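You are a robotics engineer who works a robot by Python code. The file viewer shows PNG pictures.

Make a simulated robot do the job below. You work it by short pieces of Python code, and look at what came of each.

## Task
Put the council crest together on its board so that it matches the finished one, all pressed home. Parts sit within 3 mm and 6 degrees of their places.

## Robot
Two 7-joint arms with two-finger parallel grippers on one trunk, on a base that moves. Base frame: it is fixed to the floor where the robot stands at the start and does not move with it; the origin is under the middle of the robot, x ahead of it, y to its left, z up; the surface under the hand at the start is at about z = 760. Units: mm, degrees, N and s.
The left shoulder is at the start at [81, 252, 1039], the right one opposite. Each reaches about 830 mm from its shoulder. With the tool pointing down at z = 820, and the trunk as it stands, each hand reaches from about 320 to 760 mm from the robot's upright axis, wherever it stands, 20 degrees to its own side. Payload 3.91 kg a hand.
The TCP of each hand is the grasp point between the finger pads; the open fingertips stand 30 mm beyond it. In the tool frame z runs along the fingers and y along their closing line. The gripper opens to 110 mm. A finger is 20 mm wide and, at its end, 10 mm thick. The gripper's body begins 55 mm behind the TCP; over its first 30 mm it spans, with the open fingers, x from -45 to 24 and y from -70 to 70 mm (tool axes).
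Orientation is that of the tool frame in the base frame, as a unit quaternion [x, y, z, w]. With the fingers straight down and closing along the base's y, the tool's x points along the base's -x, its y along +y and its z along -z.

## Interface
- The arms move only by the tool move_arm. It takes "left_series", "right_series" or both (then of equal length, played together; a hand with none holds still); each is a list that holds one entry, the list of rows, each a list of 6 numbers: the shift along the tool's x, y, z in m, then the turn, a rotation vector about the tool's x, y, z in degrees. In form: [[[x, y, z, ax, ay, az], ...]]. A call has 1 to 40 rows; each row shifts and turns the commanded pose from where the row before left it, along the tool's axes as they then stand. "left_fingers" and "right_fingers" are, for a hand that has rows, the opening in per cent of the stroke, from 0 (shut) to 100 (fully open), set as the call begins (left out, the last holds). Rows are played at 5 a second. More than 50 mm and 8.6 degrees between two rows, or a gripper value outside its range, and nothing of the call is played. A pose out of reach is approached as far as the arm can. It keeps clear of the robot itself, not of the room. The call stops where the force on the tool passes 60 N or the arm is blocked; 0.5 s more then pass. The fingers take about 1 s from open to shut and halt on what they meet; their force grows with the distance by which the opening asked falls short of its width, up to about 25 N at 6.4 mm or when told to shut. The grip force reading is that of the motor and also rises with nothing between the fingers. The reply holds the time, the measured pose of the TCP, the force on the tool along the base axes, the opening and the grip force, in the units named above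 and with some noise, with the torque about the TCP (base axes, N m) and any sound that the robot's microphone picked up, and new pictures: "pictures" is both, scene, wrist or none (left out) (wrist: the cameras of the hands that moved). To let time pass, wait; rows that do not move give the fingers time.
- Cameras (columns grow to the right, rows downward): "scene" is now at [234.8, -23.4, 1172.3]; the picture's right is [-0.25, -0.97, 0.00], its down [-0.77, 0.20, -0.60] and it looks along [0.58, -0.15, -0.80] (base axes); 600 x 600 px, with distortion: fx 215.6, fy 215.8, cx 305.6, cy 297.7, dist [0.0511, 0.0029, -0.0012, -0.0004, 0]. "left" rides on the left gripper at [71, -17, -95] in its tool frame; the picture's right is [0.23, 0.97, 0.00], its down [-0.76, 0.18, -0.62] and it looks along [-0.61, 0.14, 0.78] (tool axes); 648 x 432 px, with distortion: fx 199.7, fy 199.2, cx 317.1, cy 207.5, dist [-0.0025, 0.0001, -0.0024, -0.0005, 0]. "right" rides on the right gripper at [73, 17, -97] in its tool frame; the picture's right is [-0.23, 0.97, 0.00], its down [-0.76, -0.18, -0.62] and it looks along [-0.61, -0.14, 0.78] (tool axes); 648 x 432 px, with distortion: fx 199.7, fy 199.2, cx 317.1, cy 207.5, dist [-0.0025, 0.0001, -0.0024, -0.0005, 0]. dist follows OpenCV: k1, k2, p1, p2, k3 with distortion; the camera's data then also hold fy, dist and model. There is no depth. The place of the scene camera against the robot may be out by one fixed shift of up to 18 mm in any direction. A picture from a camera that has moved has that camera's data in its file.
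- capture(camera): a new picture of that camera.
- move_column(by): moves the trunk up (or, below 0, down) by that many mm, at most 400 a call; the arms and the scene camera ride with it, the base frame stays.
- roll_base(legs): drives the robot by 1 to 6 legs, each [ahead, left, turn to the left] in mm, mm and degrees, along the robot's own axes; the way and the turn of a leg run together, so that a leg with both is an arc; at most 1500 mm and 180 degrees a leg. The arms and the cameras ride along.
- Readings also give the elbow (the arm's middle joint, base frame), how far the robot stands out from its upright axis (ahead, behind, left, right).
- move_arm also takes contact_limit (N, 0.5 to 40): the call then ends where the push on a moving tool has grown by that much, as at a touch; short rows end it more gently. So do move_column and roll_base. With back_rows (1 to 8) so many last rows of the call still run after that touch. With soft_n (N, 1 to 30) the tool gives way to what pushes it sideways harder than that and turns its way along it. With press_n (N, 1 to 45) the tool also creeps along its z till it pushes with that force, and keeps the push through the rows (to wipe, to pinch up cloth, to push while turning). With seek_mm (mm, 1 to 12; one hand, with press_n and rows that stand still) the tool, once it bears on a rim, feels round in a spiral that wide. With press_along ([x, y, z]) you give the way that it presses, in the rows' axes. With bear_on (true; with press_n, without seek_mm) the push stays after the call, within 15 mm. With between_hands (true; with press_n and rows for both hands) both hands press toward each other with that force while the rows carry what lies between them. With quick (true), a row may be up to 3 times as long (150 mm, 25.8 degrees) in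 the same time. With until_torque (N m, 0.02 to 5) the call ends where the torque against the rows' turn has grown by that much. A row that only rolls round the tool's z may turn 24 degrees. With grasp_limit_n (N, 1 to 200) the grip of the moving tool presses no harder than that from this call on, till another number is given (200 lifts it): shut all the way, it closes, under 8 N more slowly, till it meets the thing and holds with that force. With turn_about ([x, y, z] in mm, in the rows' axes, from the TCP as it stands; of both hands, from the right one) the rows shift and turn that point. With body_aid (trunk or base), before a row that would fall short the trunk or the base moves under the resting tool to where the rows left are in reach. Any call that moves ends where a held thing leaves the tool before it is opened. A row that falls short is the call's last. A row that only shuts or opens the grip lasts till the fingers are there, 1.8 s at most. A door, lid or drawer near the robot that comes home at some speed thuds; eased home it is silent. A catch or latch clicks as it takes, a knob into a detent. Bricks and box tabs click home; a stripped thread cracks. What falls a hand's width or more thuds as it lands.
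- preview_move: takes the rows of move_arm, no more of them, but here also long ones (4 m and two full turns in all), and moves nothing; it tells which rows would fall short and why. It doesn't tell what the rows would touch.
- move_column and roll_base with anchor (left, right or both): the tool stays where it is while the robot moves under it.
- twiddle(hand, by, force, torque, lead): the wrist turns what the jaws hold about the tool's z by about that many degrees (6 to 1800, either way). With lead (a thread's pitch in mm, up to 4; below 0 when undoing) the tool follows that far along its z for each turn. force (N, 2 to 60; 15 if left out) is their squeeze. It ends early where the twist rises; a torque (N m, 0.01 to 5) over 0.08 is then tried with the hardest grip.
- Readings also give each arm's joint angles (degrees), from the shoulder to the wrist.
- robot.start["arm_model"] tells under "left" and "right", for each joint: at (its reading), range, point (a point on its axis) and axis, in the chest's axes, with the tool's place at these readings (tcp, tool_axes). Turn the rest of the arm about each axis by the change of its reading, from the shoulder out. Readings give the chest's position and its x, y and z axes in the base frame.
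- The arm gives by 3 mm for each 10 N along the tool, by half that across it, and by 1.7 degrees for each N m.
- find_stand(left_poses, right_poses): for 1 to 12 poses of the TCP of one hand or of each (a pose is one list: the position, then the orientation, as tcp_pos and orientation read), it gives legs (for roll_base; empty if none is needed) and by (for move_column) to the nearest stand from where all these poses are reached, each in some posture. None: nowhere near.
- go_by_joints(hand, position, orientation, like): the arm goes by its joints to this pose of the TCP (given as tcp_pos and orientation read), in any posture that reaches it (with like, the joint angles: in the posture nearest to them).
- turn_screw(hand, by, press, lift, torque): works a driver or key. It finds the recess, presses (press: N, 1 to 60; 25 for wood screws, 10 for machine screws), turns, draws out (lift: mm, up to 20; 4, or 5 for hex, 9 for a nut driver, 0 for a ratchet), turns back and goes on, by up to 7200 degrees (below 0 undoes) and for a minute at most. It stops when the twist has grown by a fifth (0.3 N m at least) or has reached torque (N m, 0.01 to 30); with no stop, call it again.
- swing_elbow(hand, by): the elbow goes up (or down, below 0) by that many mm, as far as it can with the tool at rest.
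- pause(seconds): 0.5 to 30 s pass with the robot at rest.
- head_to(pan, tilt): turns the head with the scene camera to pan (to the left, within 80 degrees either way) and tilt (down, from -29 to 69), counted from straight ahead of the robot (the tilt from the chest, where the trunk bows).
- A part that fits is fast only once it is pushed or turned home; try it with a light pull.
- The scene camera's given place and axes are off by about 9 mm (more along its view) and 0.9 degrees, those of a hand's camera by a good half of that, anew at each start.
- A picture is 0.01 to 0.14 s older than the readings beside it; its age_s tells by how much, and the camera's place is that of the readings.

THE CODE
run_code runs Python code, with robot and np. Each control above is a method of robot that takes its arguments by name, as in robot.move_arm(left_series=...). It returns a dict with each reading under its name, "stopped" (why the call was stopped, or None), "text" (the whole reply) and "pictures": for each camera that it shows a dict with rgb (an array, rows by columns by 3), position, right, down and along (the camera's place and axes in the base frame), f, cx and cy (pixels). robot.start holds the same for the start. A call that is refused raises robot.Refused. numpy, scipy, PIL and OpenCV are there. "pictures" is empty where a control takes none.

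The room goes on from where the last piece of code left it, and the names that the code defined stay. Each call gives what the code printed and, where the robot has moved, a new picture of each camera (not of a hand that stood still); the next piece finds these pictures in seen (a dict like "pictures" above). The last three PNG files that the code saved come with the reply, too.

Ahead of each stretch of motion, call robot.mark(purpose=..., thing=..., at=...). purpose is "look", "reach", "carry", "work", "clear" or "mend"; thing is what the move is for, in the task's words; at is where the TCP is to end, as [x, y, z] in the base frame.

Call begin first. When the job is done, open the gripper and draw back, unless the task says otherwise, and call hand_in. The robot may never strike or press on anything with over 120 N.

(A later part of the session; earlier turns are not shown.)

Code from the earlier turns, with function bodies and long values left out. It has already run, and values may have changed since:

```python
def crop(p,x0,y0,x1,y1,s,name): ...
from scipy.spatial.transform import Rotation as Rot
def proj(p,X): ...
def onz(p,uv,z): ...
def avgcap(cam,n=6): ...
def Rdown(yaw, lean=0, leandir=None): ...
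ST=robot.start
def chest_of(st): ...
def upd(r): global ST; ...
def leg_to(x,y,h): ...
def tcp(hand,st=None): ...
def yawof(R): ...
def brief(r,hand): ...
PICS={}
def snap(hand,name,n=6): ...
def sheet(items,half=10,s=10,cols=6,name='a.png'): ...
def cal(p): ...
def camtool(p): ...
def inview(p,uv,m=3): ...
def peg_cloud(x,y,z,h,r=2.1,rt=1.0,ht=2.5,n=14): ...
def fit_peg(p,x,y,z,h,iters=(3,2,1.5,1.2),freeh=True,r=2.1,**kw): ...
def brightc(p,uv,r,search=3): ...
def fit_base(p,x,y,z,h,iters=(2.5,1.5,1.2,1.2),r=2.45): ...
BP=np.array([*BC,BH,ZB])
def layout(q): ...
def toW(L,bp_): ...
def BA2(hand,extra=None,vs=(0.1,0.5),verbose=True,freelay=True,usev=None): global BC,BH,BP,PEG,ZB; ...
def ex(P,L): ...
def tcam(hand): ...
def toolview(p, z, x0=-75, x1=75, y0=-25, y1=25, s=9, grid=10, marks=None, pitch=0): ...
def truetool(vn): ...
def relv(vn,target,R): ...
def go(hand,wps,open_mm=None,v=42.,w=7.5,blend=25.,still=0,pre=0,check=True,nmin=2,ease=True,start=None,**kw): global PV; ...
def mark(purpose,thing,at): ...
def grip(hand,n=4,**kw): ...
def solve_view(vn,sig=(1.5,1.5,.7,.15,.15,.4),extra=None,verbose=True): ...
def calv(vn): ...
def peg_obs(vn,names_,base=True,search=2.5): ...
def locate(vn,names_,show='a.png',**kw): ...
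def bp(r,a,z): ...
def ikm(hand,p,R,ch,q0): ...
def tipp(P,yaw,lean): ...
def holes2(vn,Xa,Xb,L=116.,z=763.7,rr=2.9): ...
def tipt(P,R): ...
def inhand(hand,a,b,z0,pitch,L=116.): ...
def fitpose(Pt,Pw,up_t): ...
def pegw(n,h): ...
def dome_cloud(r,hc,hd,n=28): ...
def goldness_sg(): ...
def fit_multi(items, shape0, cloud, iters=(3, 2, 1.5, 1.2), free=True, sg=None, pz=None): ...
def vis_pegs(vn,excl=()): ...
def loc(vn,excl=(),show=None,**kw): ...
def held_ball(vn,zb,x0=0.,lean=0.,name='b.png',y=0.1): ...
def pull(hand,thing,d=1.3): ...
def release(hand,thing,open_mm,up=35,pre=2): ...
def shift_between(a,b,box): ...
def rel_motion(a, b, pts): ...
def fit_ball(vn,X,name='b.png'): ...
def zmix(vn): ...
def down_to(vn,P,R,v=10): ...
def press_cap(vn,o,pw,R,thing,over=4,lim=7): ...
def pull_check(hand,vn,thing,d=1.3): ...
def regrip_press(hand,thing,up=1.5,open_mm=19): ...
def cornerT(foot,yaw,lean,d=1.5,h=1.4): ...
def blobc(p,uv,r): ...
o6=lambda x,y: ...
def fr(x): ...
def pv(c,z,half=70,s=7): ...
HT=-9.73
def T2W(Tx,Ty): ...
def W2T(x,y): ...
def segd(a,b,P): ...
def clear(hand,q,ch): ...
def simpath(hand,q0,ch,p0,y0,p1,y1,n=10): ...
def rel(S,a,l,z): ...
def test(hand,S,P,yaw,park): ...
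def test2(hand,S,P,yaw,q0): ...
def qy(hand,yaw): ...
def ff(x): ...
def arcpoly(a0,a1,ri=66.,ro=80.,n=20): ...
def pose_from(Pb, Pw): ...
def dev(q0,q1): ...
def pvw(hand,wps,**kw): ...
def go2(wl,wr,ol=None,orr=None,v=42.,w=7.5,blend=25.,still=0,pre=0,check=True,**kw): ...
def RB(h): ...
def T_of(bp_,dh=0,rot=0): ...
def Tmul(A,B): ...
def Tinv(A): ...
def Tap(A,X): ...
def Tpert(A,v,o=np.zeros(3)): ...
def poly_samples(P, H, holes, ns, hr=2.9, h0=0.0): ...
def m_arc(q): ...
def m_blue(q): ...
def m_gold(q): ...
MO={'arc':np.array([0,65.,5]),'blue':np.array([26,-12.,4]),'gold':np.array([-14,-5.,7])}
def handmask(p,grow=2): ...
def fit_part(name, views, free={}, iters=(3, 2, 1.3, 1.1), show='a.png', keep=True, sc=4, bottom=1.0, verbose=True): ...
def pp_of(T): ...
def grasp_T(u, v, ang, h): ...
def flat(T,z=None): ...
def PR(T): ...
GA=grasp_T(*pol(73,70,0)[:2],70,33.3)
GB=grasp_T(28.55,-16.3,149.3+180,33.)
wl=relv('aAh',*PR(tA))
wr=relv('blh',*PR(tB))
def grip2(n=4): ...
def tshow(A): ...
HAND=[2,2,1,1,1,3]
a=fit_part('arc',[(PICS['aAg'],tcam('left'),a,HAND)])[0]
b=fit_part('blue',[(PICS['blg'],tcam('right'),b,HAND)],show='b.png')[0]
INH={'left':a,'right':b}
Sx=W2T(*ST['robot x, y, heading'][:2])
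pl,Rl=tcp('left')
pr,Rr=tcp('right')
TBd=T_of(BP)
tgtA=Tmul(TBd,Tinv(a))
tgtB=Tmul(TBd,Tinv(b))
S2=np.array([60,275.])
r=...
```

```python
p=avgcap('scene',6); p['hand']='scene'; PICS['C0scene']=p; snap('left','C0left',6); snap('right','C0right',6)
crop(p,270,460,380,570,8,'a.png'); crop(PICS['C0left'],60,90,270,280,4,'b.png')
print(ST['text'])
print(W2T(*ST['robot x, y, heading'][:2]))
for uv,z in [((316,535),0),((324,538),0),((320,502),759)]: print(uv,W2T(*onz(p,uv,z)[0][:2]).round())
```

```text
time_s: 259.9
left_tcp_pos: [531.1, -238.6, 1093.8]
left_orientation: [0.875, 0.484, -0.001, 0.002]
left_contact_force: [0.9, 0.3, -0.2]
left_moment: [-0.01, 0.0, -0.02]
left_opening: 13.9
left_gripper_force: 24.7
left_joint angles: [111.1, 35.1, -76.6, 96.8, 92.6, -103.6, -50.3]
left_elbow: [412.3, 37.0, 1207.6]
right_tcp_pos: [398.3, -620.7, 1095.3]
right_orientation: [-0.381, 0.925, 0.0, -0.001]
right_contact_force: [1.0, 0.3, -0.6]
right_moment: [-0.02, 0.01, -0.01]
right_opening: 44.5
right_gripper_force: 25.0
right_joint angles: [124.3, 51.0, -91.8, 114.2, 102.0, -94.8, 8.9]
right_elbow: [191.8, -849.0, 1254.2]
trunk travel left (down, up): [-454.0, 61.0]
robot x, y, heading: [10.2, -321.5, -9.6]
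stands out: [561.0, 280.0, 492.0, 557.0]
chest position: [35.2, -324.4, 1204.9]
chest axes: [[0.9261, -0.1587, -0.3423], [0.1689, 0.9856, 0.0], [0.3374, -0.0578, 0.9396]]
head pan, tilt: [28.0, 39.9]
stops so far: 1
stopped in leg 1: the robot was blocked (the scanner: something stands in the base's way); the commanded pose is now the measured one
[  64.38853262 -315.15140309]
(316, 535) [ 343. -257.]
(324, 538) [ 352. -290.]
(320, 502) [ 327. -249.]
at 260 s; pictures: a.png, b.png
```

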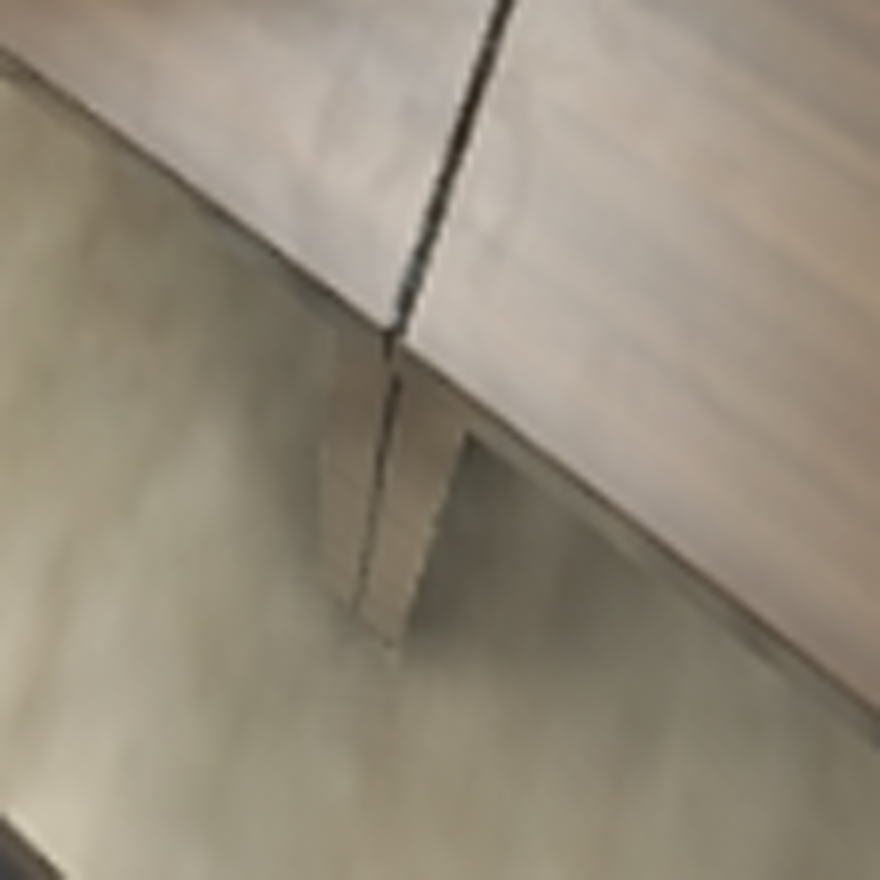

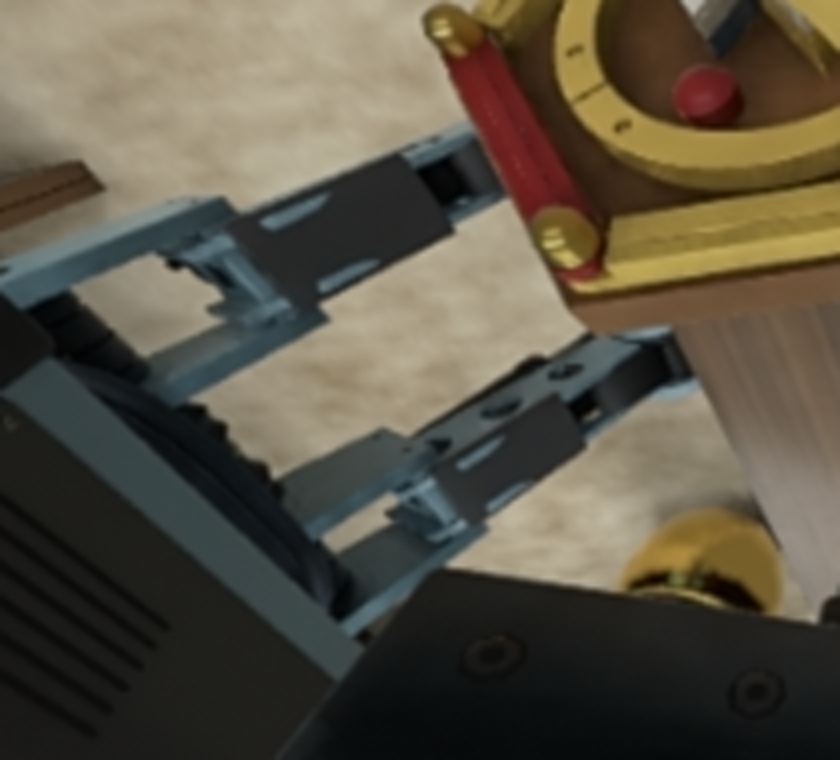

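```python
def legs_via(pts):
    global ST
    keep=ST; L=[]
    for T in pts:
        xy=T2W(*T); L.append(leg_to(*xy,HT)); ST={'robot x, y, heading':[xy[0],xy[1],HT]}
    ST=keep; return L
S2=np.array([45,275.])
mark('carry','first ring arc (left hand) and blue mountain (right hand)',tgtB[1])
r=upd(robot.roll_base(legs=legs_via([(28,-290),S2]))); brief(r,'left'); brief(r,'right'); print(W2T(*ST['robot x, y, heading'][:2]))
```

```text
t=265.6 left p=[ 612.   345.  1093.5] yaw=-122.20 z=[ 0.    -0.004 -1.   ] F=[-1.0, 1.0, -0.4] M=[0.0, -0.01, 0.03] open=13.9 gf=25.5 q=[111.1, 35.1, -76.6, 96.8, 92.6, -103.6, -50.3] el=[490.1, 620.8, 1209.7] base=[92.4, 265.2, -9.6] chest=[116.9, 258.4, 1203.5] stopped=None
   >> stops so far: 1
t=265.6 right p=[ 478.   -39.3 1095.4] yaw=44.82 z=[ 0.  0. -1.] F=[-0.4, 0.2, 0.5] M=[-0.02, 0.03, -0.01] open=44.5 gf=25.4 q=[124.3, 51.0, -91.8, 114.2, 102.0, -94.8, 8.9] el=[274.3, -263.5, 1252.3] base=[92.4, 265.2, -9.6] chest=[116.9, 258.4, 1203.5] stopped=None
   >> stops so far: 1
[ 46.25058592 277.00123339]
at 266 s; pictures: scene, right, left
```

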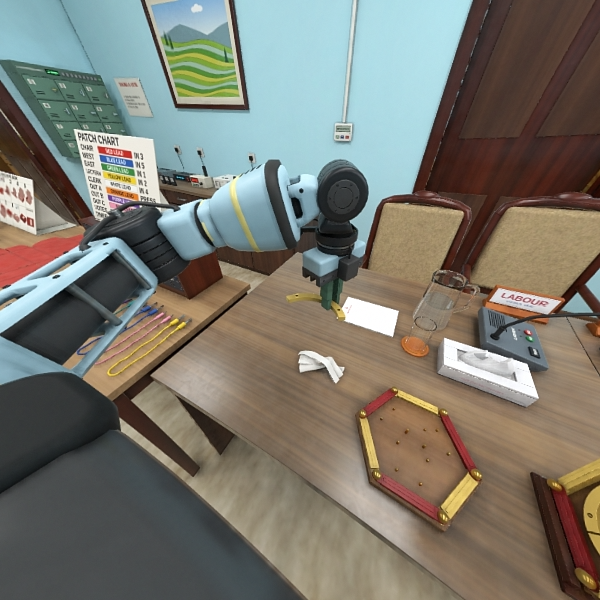

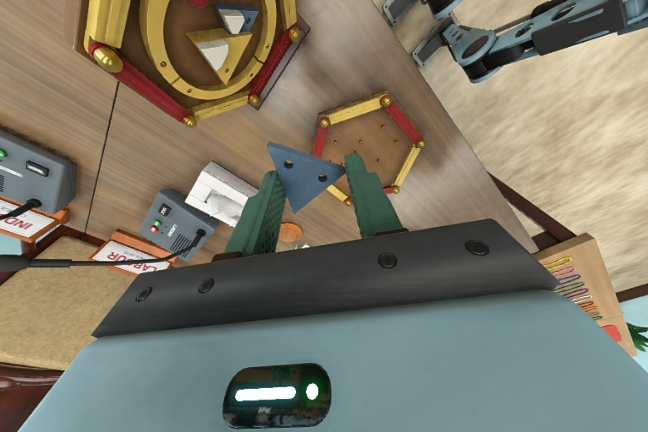

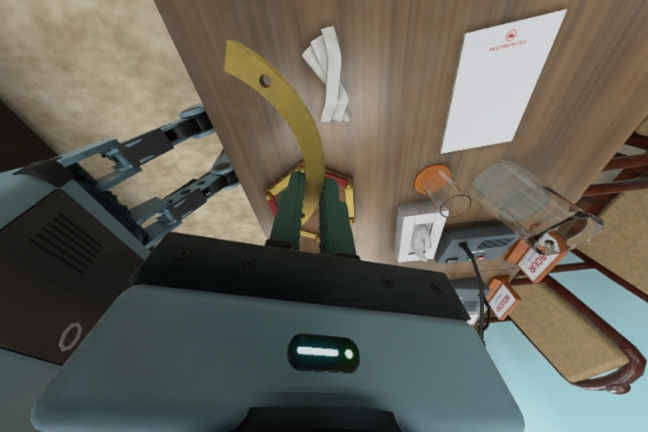

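```python
snap('right','D0right',8); snap('left','D0left',6)
P,R=PR(tgtB); mark('carry','blue mountain',P)
r=go('right',[(np.r_[P[:2]+[-3,-15],990],Rdown(95)),(P+[0,0,32],R)],blend=60)
print(clear('right',np.array(ST['right_joint angles']),chest_of(ST)))
snap('right','blp',8); loc('blp',excl=('bT','bL'))
b2=fit_part('blue',[(PICS['blp'],tcam('right'),INH['right'],[1,1,.7,1,1,2])],show='b.png',bottom=.3)[0]; tshow(b2)
print(camtool(PICS['blp'])[0],PICS['blp']['tcp'])
```

```text
t=269.1 right p=[501.2  86.8 840.5] yaw=139.40 z=[ 0.005 -0.004 -1.   ] F=[0.7, 1.0, -0.3] M=[-0.05, 0.03, -0.04] open=44.5 gf=24.6 q=[100.0, 27.3, -106.5, 102.5, 75.7, -71.9, -70.4] el=[369.6, -172.6, 1136.1] base=[92.3, 265.0, -9.6] chest=[115.9, 257.9, 1202.7] stopped=None
   >> right joints allow a turn about the tool's z of: [250.0, -100.0]
   >> stops so far: 1
[67, 73, 124]
['r48', 'r132', 'r168', 'r252', 'r12', 'gT', 'sun']
blp shift [-0.53 -0.29 -0.22] rot [-0.07  0.03  0.09] rms 0.16 {}
  true tool [499.23  89.43 839.3 ] -220.44 [ 0.0047 -0.0045 -1.    ]
blue rms 0.208 {}
  view 0 [ 0.1  -0.07  0.16 -0.3   0.26 -0.13] sd [0.13 0.11 0.26 0.42 0.36 0.17] n 148
TCP in part [ 27.93 -16.52  32.55] tool y angle -30.65 tilt [0.68 0.39]
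[499.90205985  89.89699081 839.575347  ] [501.2  86.8 840.5]
at 269 s; pictures: scene, right, b.png
```

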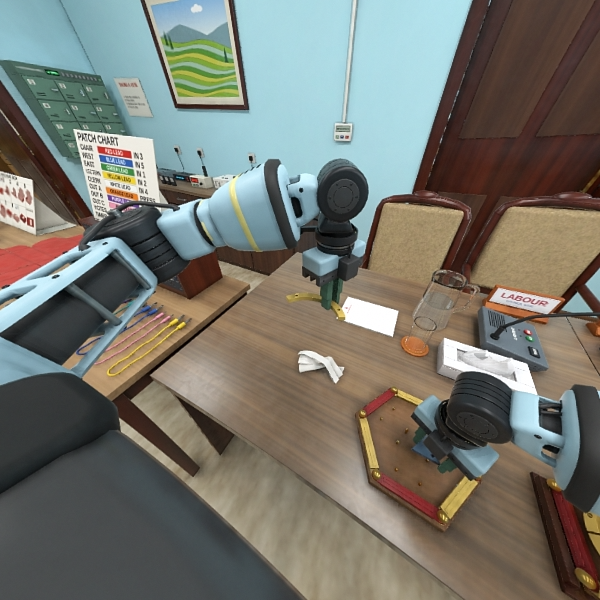

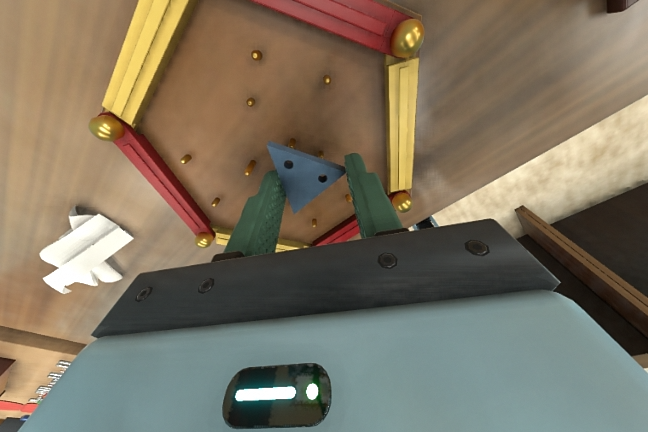

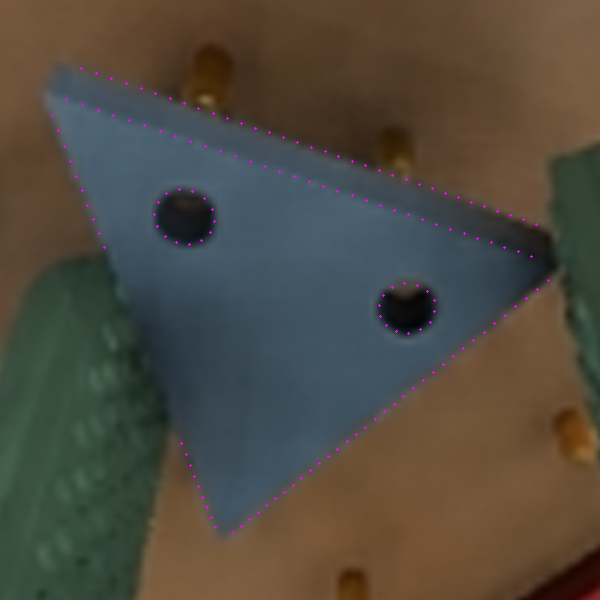

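```python
def Tavg(*Ts):
    G=[Tinv(T) for T in Ts]; return Tinv((Rot.from_matrix(np.array([g[0] for g in G])).mean().as_matrix(),np.mean([g[1] for g in G],0)))
def seatT(A,dh=0,rot=0): return Tmul(T_of(BP,dh,rot),Tinv(A))
def press_part(vn,A,thing,dh=0,rot=0,free=16,over=4,lim=10,off=(0,0,0)):
    hand=PICS[vn]['hand']; P,R=PR(seatT(A,dh,rot)); P=P+off; print('seat',P.round(2),round(yawof(R),2)); mark('work','press the '+thing+' home',P)
    r=go(hand,[relv(vn,P+[0,0,free],R),relv(vn,P+[0,0,-over],R)],v=3,blend=1,contact_limit=lim,still=1)
    return 'snap' in r['text']
def where(vn,A,dh=0,rot=0):
    p,R=truetool(vn); E=Tmul(Tinv(T_of(BP,dh,rot)),Tmul((R.as_matrix(),p),A)); return E
def report(name,E):
    o=MO[name]; print(name,'off its seat (u,v,h)',(Tap(E,o)[0]-o).round(2),'turn',np.degrees(Rot.from_matrix(E[0]).as_rotvec()).round(2))
INH['right']=Tavg(b,b2)
ok=press_part('blp',INH['right'],'blue mountain',free=17); print(ok)
snap('right','bli',8); loc('bli',excl=('bT','bL'))
b3=fit_part('blue',[(PICS['bli'],tcam('right'),INH['right'],[1,1,.7,1,1,2])],show='b.png',bottom=.3)[0]; tshow(b3); report('blue',where('bli',b3))
```

```text
seat [500.67  88.48 809.32] -220.41
t=272.9 right p=[502.1  87.  811.6] yaw=139.39 z=[ 0.003 -0.016 -1.   ] F=[-0.6, 0.3, 0.8] M=[0.03, -0.01, 0.0] open=44.5 gf=24.5 q=[97.1, 26.0, -107.6, 99.3, 73.1, -70.1, -71.0] el=[367.8, -164.4, 1115.7] base=[92.3, 265.0, -9.6] chest=[115.9, 258.0, 1202.6] stopped=stopped in row 15 (right hand): the force on the tool changed by as much as was asked; the commanded pose now lies on the row's line, as far along as the tool got
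   >> right joints allow a turn about the tool's z of: [280.0, -100.0]
   >> stops so far: 1
   >> stopped in row 15 (right hand): the force on the tool changed by as much as was asked; the commanded pose now lies on the row's line, as far along as the tool got
False
['r48', 'r132', 'r168', 'r12', 'gT', 'sun']
bli shift [ 0.11  0.86 -0.04] rot [0.03 0.02 0.14] rms 0.16 {}
  true tool [500.36  88.61 809.95] -220.51 [ 0.0028 -0.0148 -0.9999]
blue rms 0.227 {}
  view 0 [ 0.05  0.01  0.26  0.1   0.22 -0.14] sd [0.15 0.11 0.28 0.45 0.4  0.18] n 147
TCP in part [ 27.88 -16.44  32.39] tool y angle -30.57 tilt [0.77 0.14]
blue off its seat (u,v,h) [ 0.11 -0.29  0.88] turn [ 0.16 -0.04 -0.24]
at 273 s; pictures: scene, right, b.png
```

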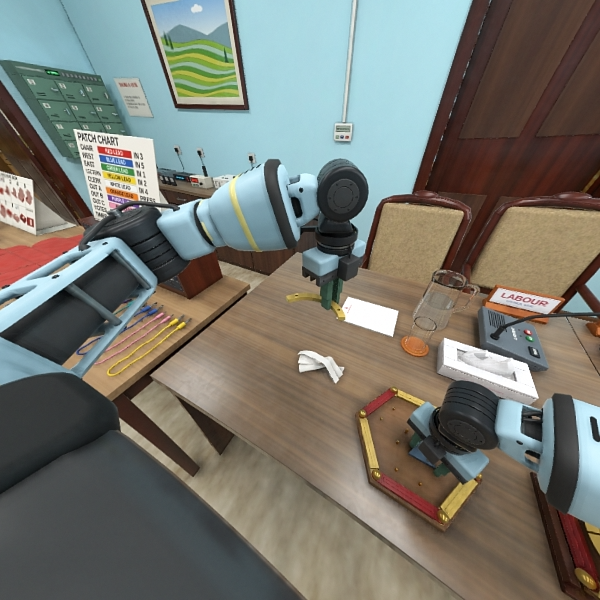

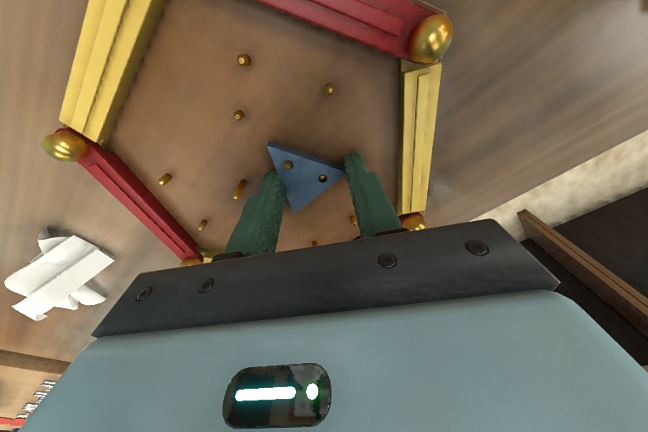

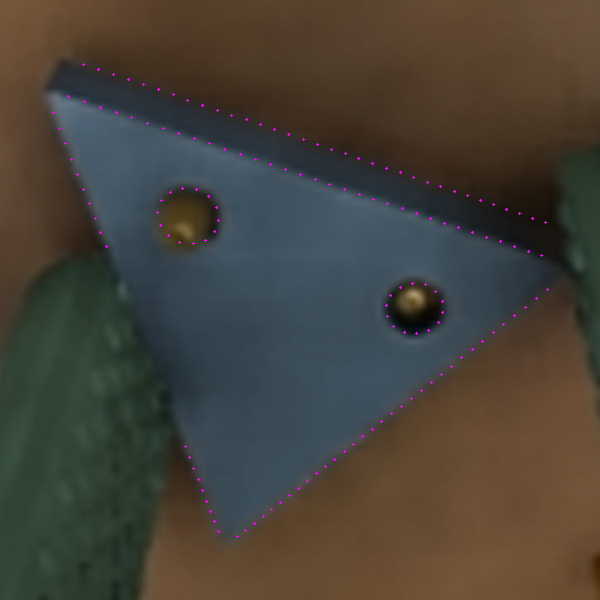

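```python
def push(hand,thing,d=6,lim=17,n=4,still=1):
    p0,R0=tcp(hand); mark('work','press the '+thing+' home',p0); v=list(R0.inv().apply([0,0,-d/n/1000]))+[0,0,0]
    r=upd(robot.move_arm(**{hand+'_series':[[v]*n+[[0.]*6]*still]},contact_limit=lim)); brief(r,hand); return 'snap' in r['text']
print(push('right','blue mountain',6,18,4,2))
snap('right','blj',8); loc('blj',excl=('bT','bL'))
b4=fit_part('blue',[(PICS['blj'],tcam('right'),b3,[1,1,.7,1,1,2])],show='b.png',bottom=.3)[0]; tshow(b4); report('blue',where('blj',b4))
```

```text
t=274.2 right p=[502.2  87.  811.3] yaw=139.39 z=[ 0.005 -0.015 -1.   ] F=[-2.7, -3.9, 14.0] M=[0.0, 0.05, 0.01] open=44.5 gf=25.7 q=[96.9, 25.9, -107.5, 99.1, 73.0, -70.1, -71.1] el=[368.8, -165.0, 1116.9] base=[92.3, 265.0, -9.7] chest=[114.5, 258.3, 1203.0] stopped=None
   >> right joints allow a turn about the tool's z of: [290.0, -100.0]
   >> stops so far: 1
False
['r48', 'r132', 'r168', 'r288', 'r12', 'gT', 'sun']
blj shift [0.18 0.82 0.07] rot [0.01 0.09 0.13] rms 0.33 {'r288_t': 1.6}
  true tool [500.4   88.62 809.8 ] -220.5 [ 0.0036 -0.0152 -0.9999]
blue rms 0.181 {}
  view 0 [-0.04 -0.05  0.16 -0.36 -0.08  0.02] sd [0.14 0.11 0.27 0.45 0.39 0.18] n 146
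TCP in part [ 27.96 -16.56  32.2 ] tool y angle -30.59 tilt [0.68 0.5 ]
blue off its seat (u,v,h) [ 0.06 -0.28  0.89] turn [-0.15 -0.14 -0.21]
at 274 s; pictures: scene, b.png
```

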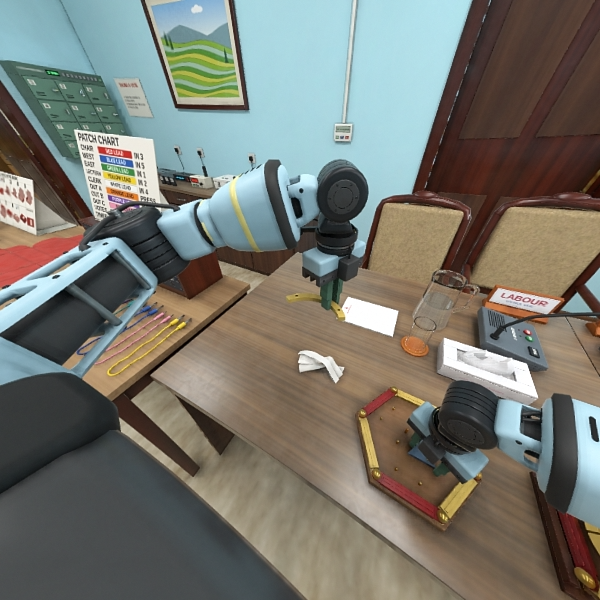

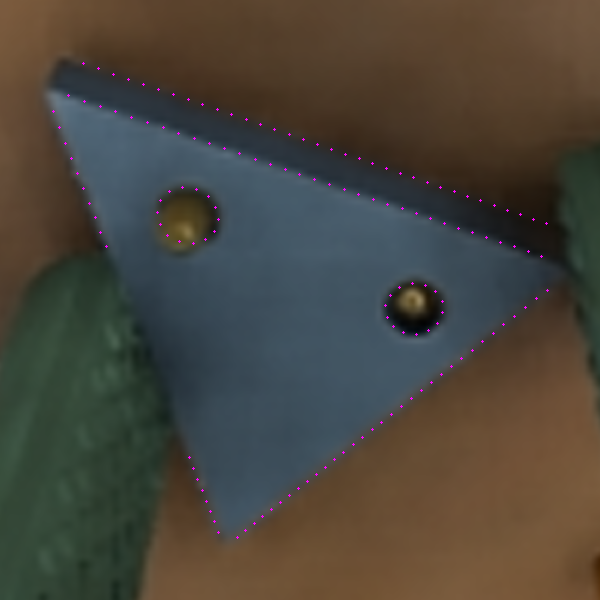

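```python
def lift(hand,thing,d,purpose='work'):
    p0,R0=tcp(hand); mark(purpose,thing,p0+[0,0,d]); v=list(R0.inv().apply([0,0,d/2000]))+[0,0,0]
    r=upd(robot.move_arm(**{hand+'_series':[[v,v]+[[0.]*6]*2]})); brief(r,hand); return r[hand+'_contact_force'][2]
lift('right','light pull on the blue mountain',6.3)
snap('right','blk',8); loc('blk',excl=('bT','bL','r288'),show=None)
b5=fit_part('blue',[(PICS['blk'],tcam('right'),b4,[1,1,.7,1,1,2])],show='b.png',bottom=.3)[0]; tshow(b5); report('blue',where('blk',b5))
```

```text
t=275.1 right p=[502.2  87.  811.4] yaw=139.50 z=[ 0.003 -0.014 -1.   ] F=[0.4, 0.2, 0.3] M=[-0.02, -0.04, 0.01] open=44.5 gf=24.6 q=[96.9, 26.0, -107.4, 99.2, 73.0, -70.2, -71.0] el=[367.9, -165.1, 1116.3] base=[92.4, 265.0, -9.6] chest=[116.0, 258.2, 1201.6] stopped=None
   >> right joints allow a turn about the tool's z of: [280.0, -100.0]
   >> stops so far: 1
['r48', 'r132', 'r168', 'r12', 'gT', 'sun']
blk shift [0.16 0.89 0.01] rot [0.01 0.03 0.15] rms 0.18 {}
  true tool [500.46  88.61 809.8 ] -220.5 [ 0.0024 -0.015  -0.9999]
blue rms 0.18 {}
  view 0 [ 0.03  0.03  0.11 -0.07 -0.06 -0.01] sd [0.14 0.11 0.27 0.44 0.39 0.18] n 146
TCP in part [ 27.97 -16.63  32.09] tool y angle -30.57 tilt [0.62 0.58]
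blue off its seat (u,v,h) [ 0.09 -0.22  1.  ] turn [-0.29 -0.21 -0.23]
at 275 s; pictures: scene, b.png
```

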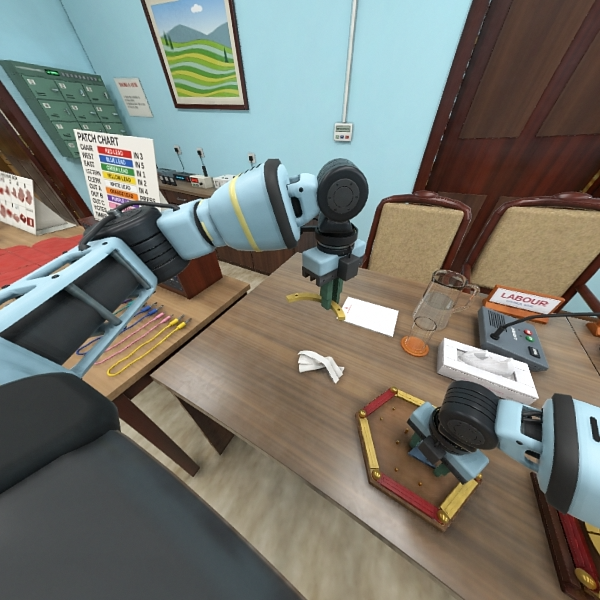

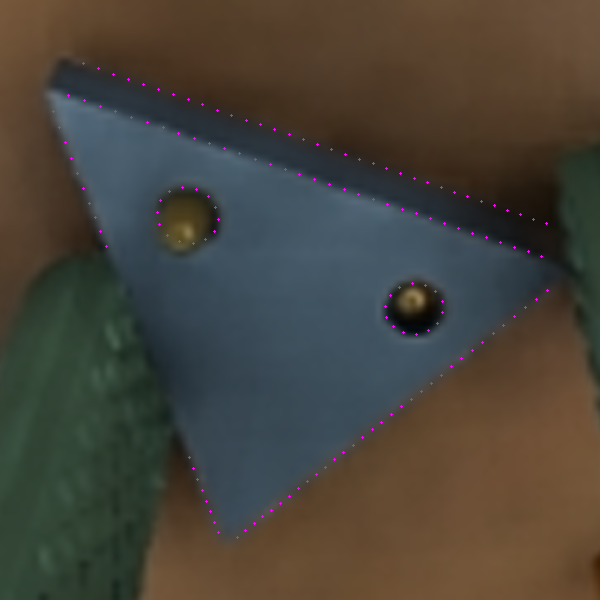

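```python
release('right','blue mountain',56,up=40)
snap('right','blr',6)
a2=fit_part('arc',[(PICS['D0left'],tcam('left'),INH['left'],[1,1,.7,1,1,2])],show=None,bottom=.3)[0]; tshow(a2)
Sx=W2T(*ST['robot x, y, heading'][:2]); pr,Rr=tcp('right')
P,R=PR(seatT(INH['left'])); mark('carry','first ring arc',P)
r=go2([(np.r_[P[:2]+[10,150],1040],Rdown(-122)),(np.r_[P[:2],900],R),(P+[0,0,28],R)],[(pr+[0,-20,170],Rdown(150)),(rel(Sx,450,-290,1095),Rdown(165))],orr=46,blend=60)
snap('left','aAp',8); loc('aAp',excl=('bT','bL','r48','r132'))
a3=fit_part('arc',[(PICS['aAp'],tcam('left'),a2,[1,1,.7,1,1,2])],show='b.png',bottom=.3)[0]; tshow(a3); report('arc',where('aAp',a3))
```

```text
t=276.9 right p=[501.4  87.7 851.3] yaw=139.50 z=[ 0.003 -0.014 -1.   ] F=[0.6, -1.4, 0.7] M=[0.0, -0.01, 0.01] open=56.4 gf=0.0 q=[100.4, 27.6, -104.9, 103.1, 76.2, -74.0, -70.4] el=[368.3, -172.8, 1135.9] base=[92.3, 265.0, -9.6] chest=[116.0, 258.2, 1201.7] stopped=None
   >> right joints allow a turn about the tool's z of: [250.0, -100.0]
   >> stops so far: 1
arc rms 0.296 {}
  view 0 [-0.07 -0.08 -0.13 -0.45 -0.18 -0.02] sd [0.06 0.1  0.29 0.65 0.26 0.13] n 127
TCP in part [24.7  67.67 34.03] tool y angle 67.89 tilt [-0.11  0.36]
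t=279.8 left p=[584.6  78.6 840.3] yaw=-121.59 z=[-0.002 -0.001 -1.   ] F=[-0.1, 1.1, 0.0] M=[-0.02, 0.02, -0.01] open=13.9 gf=25.1 q=[91.6, -12.4, -92.7, 46.6, 76.1, -78.7, -51.1] el=[458.8, 352.0, 1093.9] base=[92.3, 265.0, -9.6] chest=[118.0, 258.0, 1203.6] stopped=None
   >> left joints allow a turn about the tool's z of: [120.0, -230.0]
   >> right joints allow a turn about the tool's z of: [290.0, -50.0]
   >> stops so far: 1
t=279.8 right p=[ 487.9  -96.8 1095.2] yaw=165.05 z=[-0.001 -0.004 -1.   ] F=[-0.8, 0.4, -0.2] M=[0.0, 0.0, 0.0] open=46.2 gf=0.1 q=[122.3, 56.6, -90.2, 109.6, 99.8, -97.3, -121.3] el=[246.6, -286.8, 1241.6] base=[92.3, 265.0, -9.6] chest=[118.0, 258.0, 1203.6] stopped=None
   >> left joints allow a turn about the tool's z of: [120.0, -230.0]
   >> right joints allow a turn about the tool's z of: [290.0, -50.0]
   >> stops so far: 1
['r168', 'r252', 'r288', 'gT', 'gL']
aAp shift [ 0.02  0.51 -0.27] rot [ 0.01 -0.01  0.22] rms 0.14 {}
  true tool [583.25  79.45 838.83] -121.56 [-0.0023 -0.0021 -1.    ]
arc rms 0.189 {}
  view 0 [0.02 0.05 0.14 0.74 0.05 0.09] sd [0.06 0.1  0.28 0.63 0.26 0.11] n 128
TCP in part [24.66 67.96 33.88] tool y angle 67.81 tilt [-0.06 -0.37]
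arc off its seat (u,v,h) [-1.51 -1.53 28.16] turn [ 0.26 -0.2   0.33]
at 280 s; pictures: scene, right, left, b.png
```

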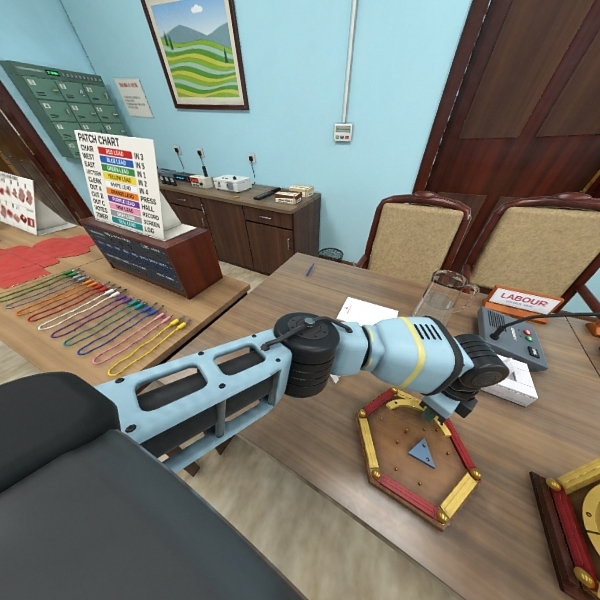

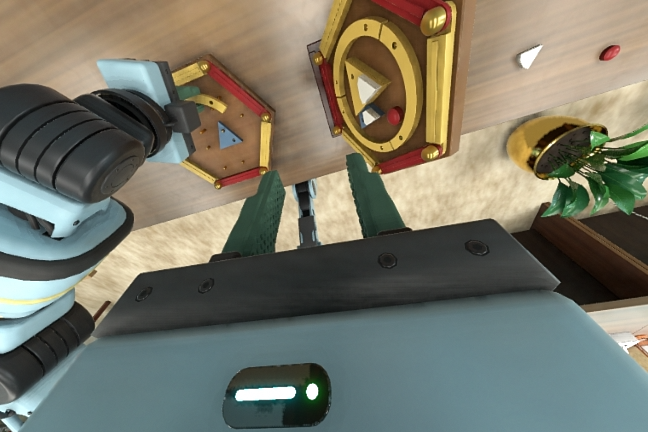

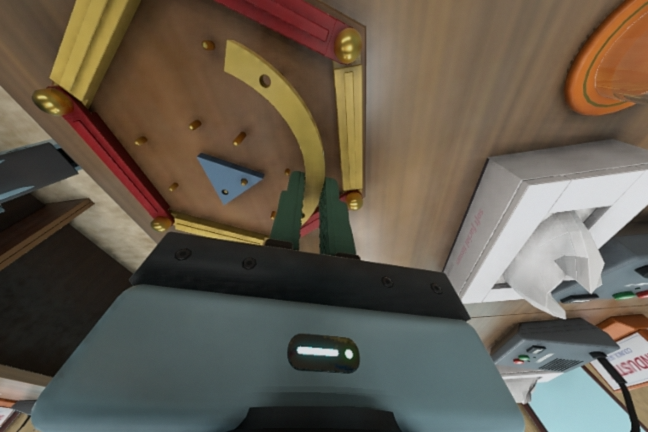

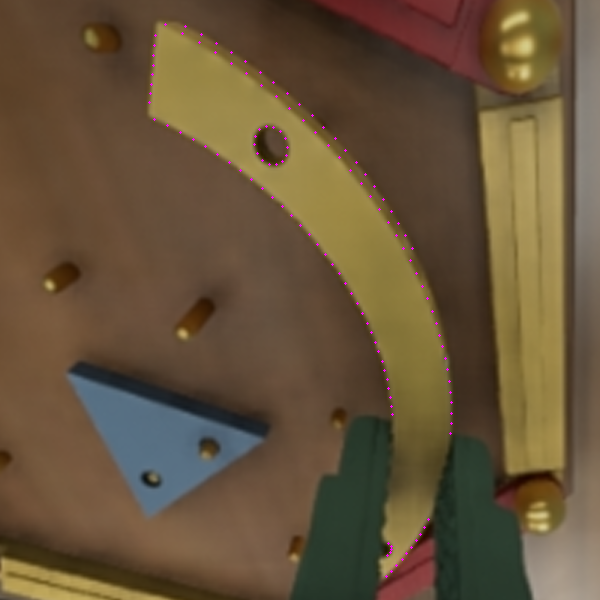

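```python
INH['left']=Tavg(INH['left'],a3)
ok=press_part('aAp',INH['left'],'first ring arc',free=12,over=5,lim=13); print(ok)
snap('left','aAi',8); loc('aAi',excl=('bT','bL','r48','r132'))
a4=fit_part('arc',[(PICS['aAi'],tcam('left'),a3,[1,1,.7,1,1,2])],show='b.png',bottom=.3)[0]; tshow(a4); report('arc',where('aAi',a4))
```

```text
seat [584.41  77.65 810.6 ] -121.86
t=282.9 left p=[585.4  76.6 810.6] yaw=-122.26 z=[-0.002 -0.001 -1.   ] F=[-0.1, 1.3, 11.7] M=[0.15, -0.04, -0.01] open=13.9 gf=25.2 q=[88.6, -15.5, -93.2, 39.2, 74.8, -76.0, -55.2] el=[445.3, 337.8, 1081.7] base=[92.3, 265.0, -9.6] chest=[114.9, 259.2, 1204.0] stopped=None
   >> left joints allow a turn about the tool's z of: [110.0, -230.0]
   >> stops so far: 1
False
['r168', 'r252', 'r288', 'gT', 'gL']
aAi shift [-0.9   0.52 -0.2 ] rot [-0.01  0.02  0.25] rms 0.2 {}
  true tool [584.21  77.88 810.12] -122.01 [-2.1e-03  5.0e-04 -1.0e+00]
arc rms 0.13 {}
  view 0 [-0.03  0.06  0.1   0.08  0.13  0.05] sd [0.05 0.09 0.26 0.57 0.25 0.1 ] n 129
TCP in part [24.62 67.92 33.83] tool y angle 67.76 tilt [ 0.07 -0.46]
arc off its seat (u,v,h) [-0.25 -0.06 -0.38] turn [ 0.34  0.08 -0.07]
at 283 s; pictures: scene, left, b.png
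```

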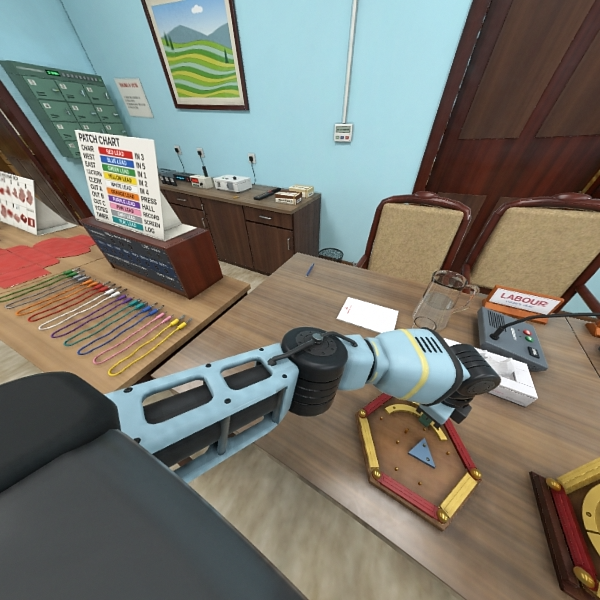

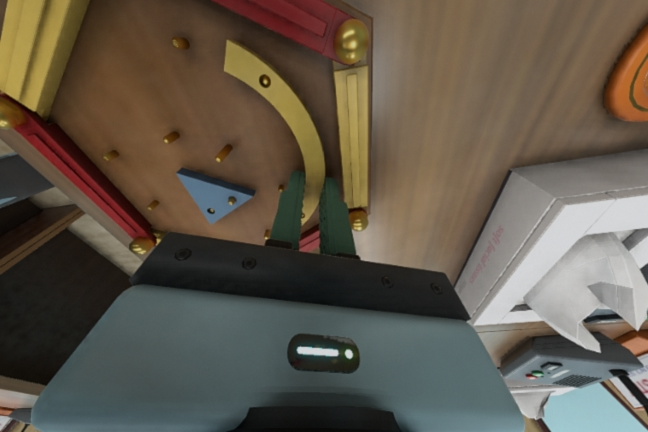

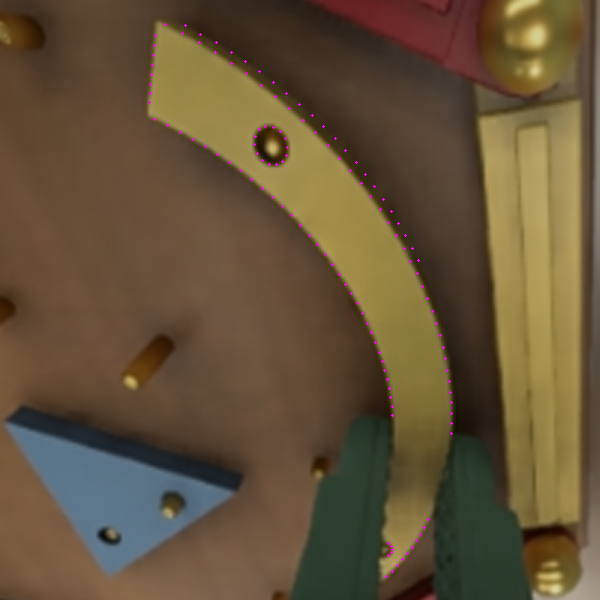

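```python
print(push('left','first ring arc',5,18,4,2))
snap('left','aAj',8); loc('aAj',excl=('bT','bL','r48','r132'),show=None)
a5=fit_part('arc',[(PICS['aAj'],tcam('left'),a4,[1,1,1.5,1,1,2])],show='b.png',bottom=.3)[0]; tshow(a5); report('arc',where('aAj',a5))
```

```text
t=284.3 left p=[584.9  76.  807.8] yaw=-122.46 z=[ 0.001 -0.002 -1.   ] F=[-1.7, 0.5, 16.1] M=[0.1, 0.01, -0.07] open=13.8 gf=24.8 q=[88.3, -15.8, -93.2, 38.6, 74.6, -75.7, -55.7] el=[444.6, 336.1, 1079.1] base=[92.3, 265.0, -9.6] chest=[114.6, 259.2, 1203.9] stopped=None
   >> left joints allow a turn about the tool's z of: [110.0, -230.0]
   >> stops so far: 1
False
['r168', 'r252', 'r288', 'gT', 'gL']
aAj shift [-0.87  0.74  0.27] rot [0.   0.08 0.29] rms 0.15 {}
  true tool [583.81  77.26 807.9 ] -122.21 [-9.0e-04 -2.8e-03 -1.0e+00]
arc rms 0.136 {}
  view 0 [-0.73  0.06  2.35 -0.57  0.11  0.42] sd [0.05 0.1  0.28 0.63 0.25 0.1 ] n 128
TCP in part [25.32 67.4  31.56] tool y angle 67.34 tilt [0.18 0.12]
arc off its seat (u,v,h) [-0.23 -0.18 -0.33] turn [-0.14  0.01  0.14]
at 284 s; pictures: scene, b.png
```

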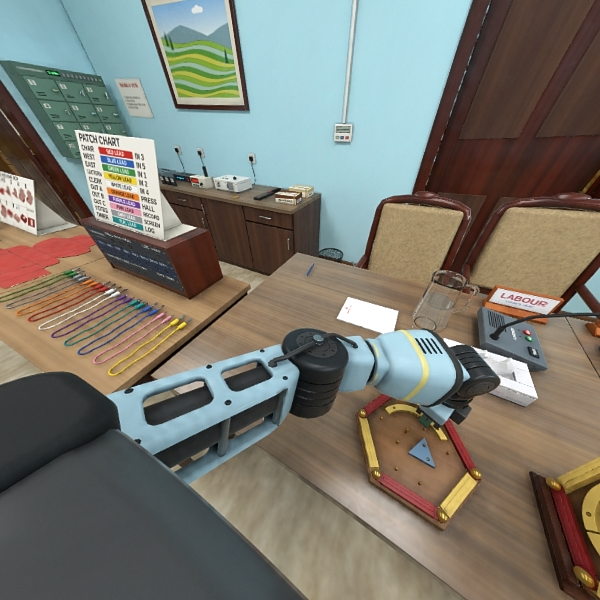

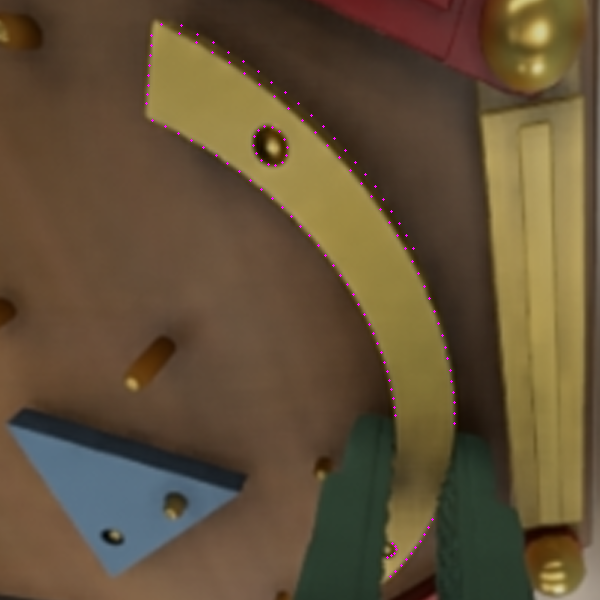

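```python
lift('left','light pull on the first ring arc',7.6)
snap('left','aAk',8); loc('aAk',excl=('bT','bL','r48','r132'),show=None)
a6=fit_part('arc',[(PICS['aAk'],tcam('left'),a5,[1,1,1.5,1,1,2])],show='b.png',bottom=.3)[0]; tshow(a6); report('arc',where('aAk',a6))
```

```text
t=285.4 left p=[585.3  76.5 808.2] yaw=-122.26 z=[-0.002 -0.005 -1.   ] F=[1.2, -2.8, -1.6] M=[-0.09, -0.05, 0.0] open=13.3 gf=25.7 q=[88.4, -15.1, -93.0, 39.9, 74.5, -75.8, -55.0] el=[446.9, 335.6, 1083.4] base=[92.3, 265.0, -9.7] chest=[115.2, 257.0, 1204.0] stopped=None
   >> left joints allow a turn about the tool's z of: [110.0, -230.0]
   >> stops so far: 1
['r168', 'r252', 'r288', 'r12', 'gT', 'gL']
aAk shift [-0.87  0.62 -0.25] rot [0.02 0.03 0.15] rms 0.2 {}
  true tool [584.33  77.62 808.06] -122.03 [-0.0039 -0.0045 -1.    ]
arc rms 0.134 {}
  view 0 [-0.   -0.06 -0.04  0.05 -0.09  0.13] sd [0.05 0.1  0.27 0.6  0.24 0.09] n 127
TCP in part [25.37 67.43 31.56] tool y angle 67.21 tilt [0.09 0.06]
arc off its seat (u,v,h) [-0.61  0.07 -0.26] turn [-0.24 -0.2   0.45]
at 285 s; pictures: scene, b.png
```

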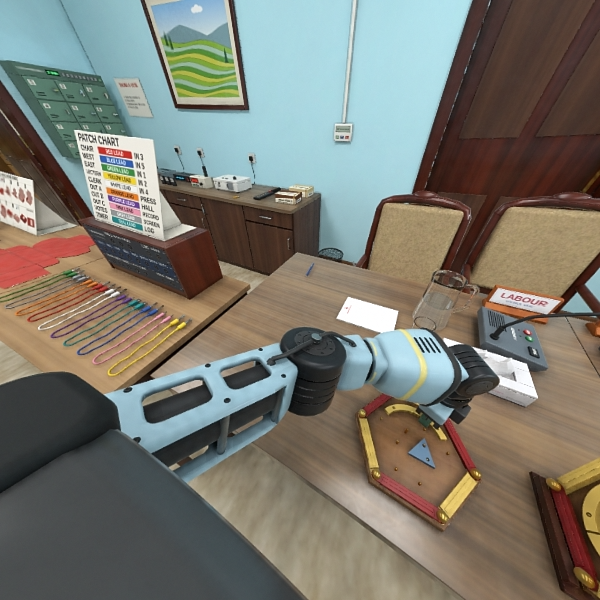

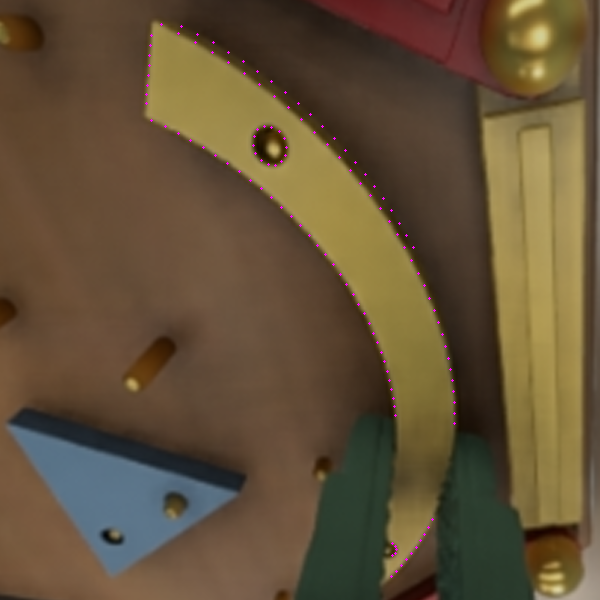

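```python
release('left','first ring arc',20,up=40)
snap('left','aAr',8); loc('aAr',excl=('bT','bL','r48','r132'),show=None)
c=calv('aAr'); o=fit_part('arc',[(PICS['aAr'],c,T_of(BP),[1,1,1,.5,.5,1])],show=None,bottom=.3)[0]; report('arc',Tmul(Tinv(T_of(BP)),o))
o=fit_part('blue',[(PICS['aAr'],c,T_of(BP),[1,1,1,.5,.5,1],lambda X,K,uv:K<2)],show=None)[0]; report('blue',Tmul(Tinv(T_of(BP)),o))
it=[]
for vn in ['B0right','B1right','blh','bld','aAh','aAd','A0right','B0scene']:
    p=PICS[vn]; uv=proj(cal(p),[372,-850,765])[0]
    if inview(p,uv[None],5)[0]: it.append((vn,p,uv))
for vn in ['B0left','C0right','C0scene','B0scene','A0right','A1right']:
    p=PICS[vn]; uv=proj(cal(p),[367,-447,765])[0]
    if inview(p,uv[None],5)[0]: it.append((vn,p,uv))
for vn in ['B0left','C0right','C0scene','B0scene','A0right','A1right']:
    p=PICS[vn]; uv=proj(cal(p),[308,-572,765])[0]
    if inview(p,uv[None],5)[0]: it.append((vn,p,uv))
sheet(it,20,7,5,'a.png')
```

```text
t=287.3 left p=[585.2  76.7 848.5] yaw=-122.26 z=[-0.004  0.003 -1.   ] F=[-0.8, 0.3, -0.2] M=[0.0, 0.0, 0.04] open=19.5 gf=0.0 q=[91.9, -12.7, -90.9, 46.4, 75.1, -80.5, -51.8] el=[458.1, 352.3, 1097.4] base=[92.3, 265.0, -9.6] chest=[115.1, 257.3, 1204.0] stopped=None
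   >> left joints allow a turn about the tool's z of: [120.0, -230.0]
   >> stops so far: 1
['r168', 'r252', 'r288', 'gT', 'gL']
aAr shift [0.22 0.58 0.06] rot [-0.02  0.02  0.02] rms 0.12 {}
  true tool [584.98  77.4  848.01] -122.09 [-0.0054  0.0026 -1.    ]
arc rms 0.103 {}
  view 0 [-0.54 -0.15 -0.24 -0.05  0.05  0.32] sd [0.06 0.07 0.28 0.43 0.25 0.1 ] n 140
arc off its seat (u,v,h) [-0.54 -0.15 -0.24] turn [-0.05  0.05  0.32]
blue rms 0.078 {}
  view 0 [-0.61 -0.04  1.01 -0.29 -0.13 -0.27] sd [0.24 0.26 0.43 0.41 0.31 0.2 ] n 136
blue off its seat (u,v,h) [-0.61 -0.04  1.01] turn [-0.29 -0.13 -0.27]
at 287 s; pictures: scene, left, a.png
```

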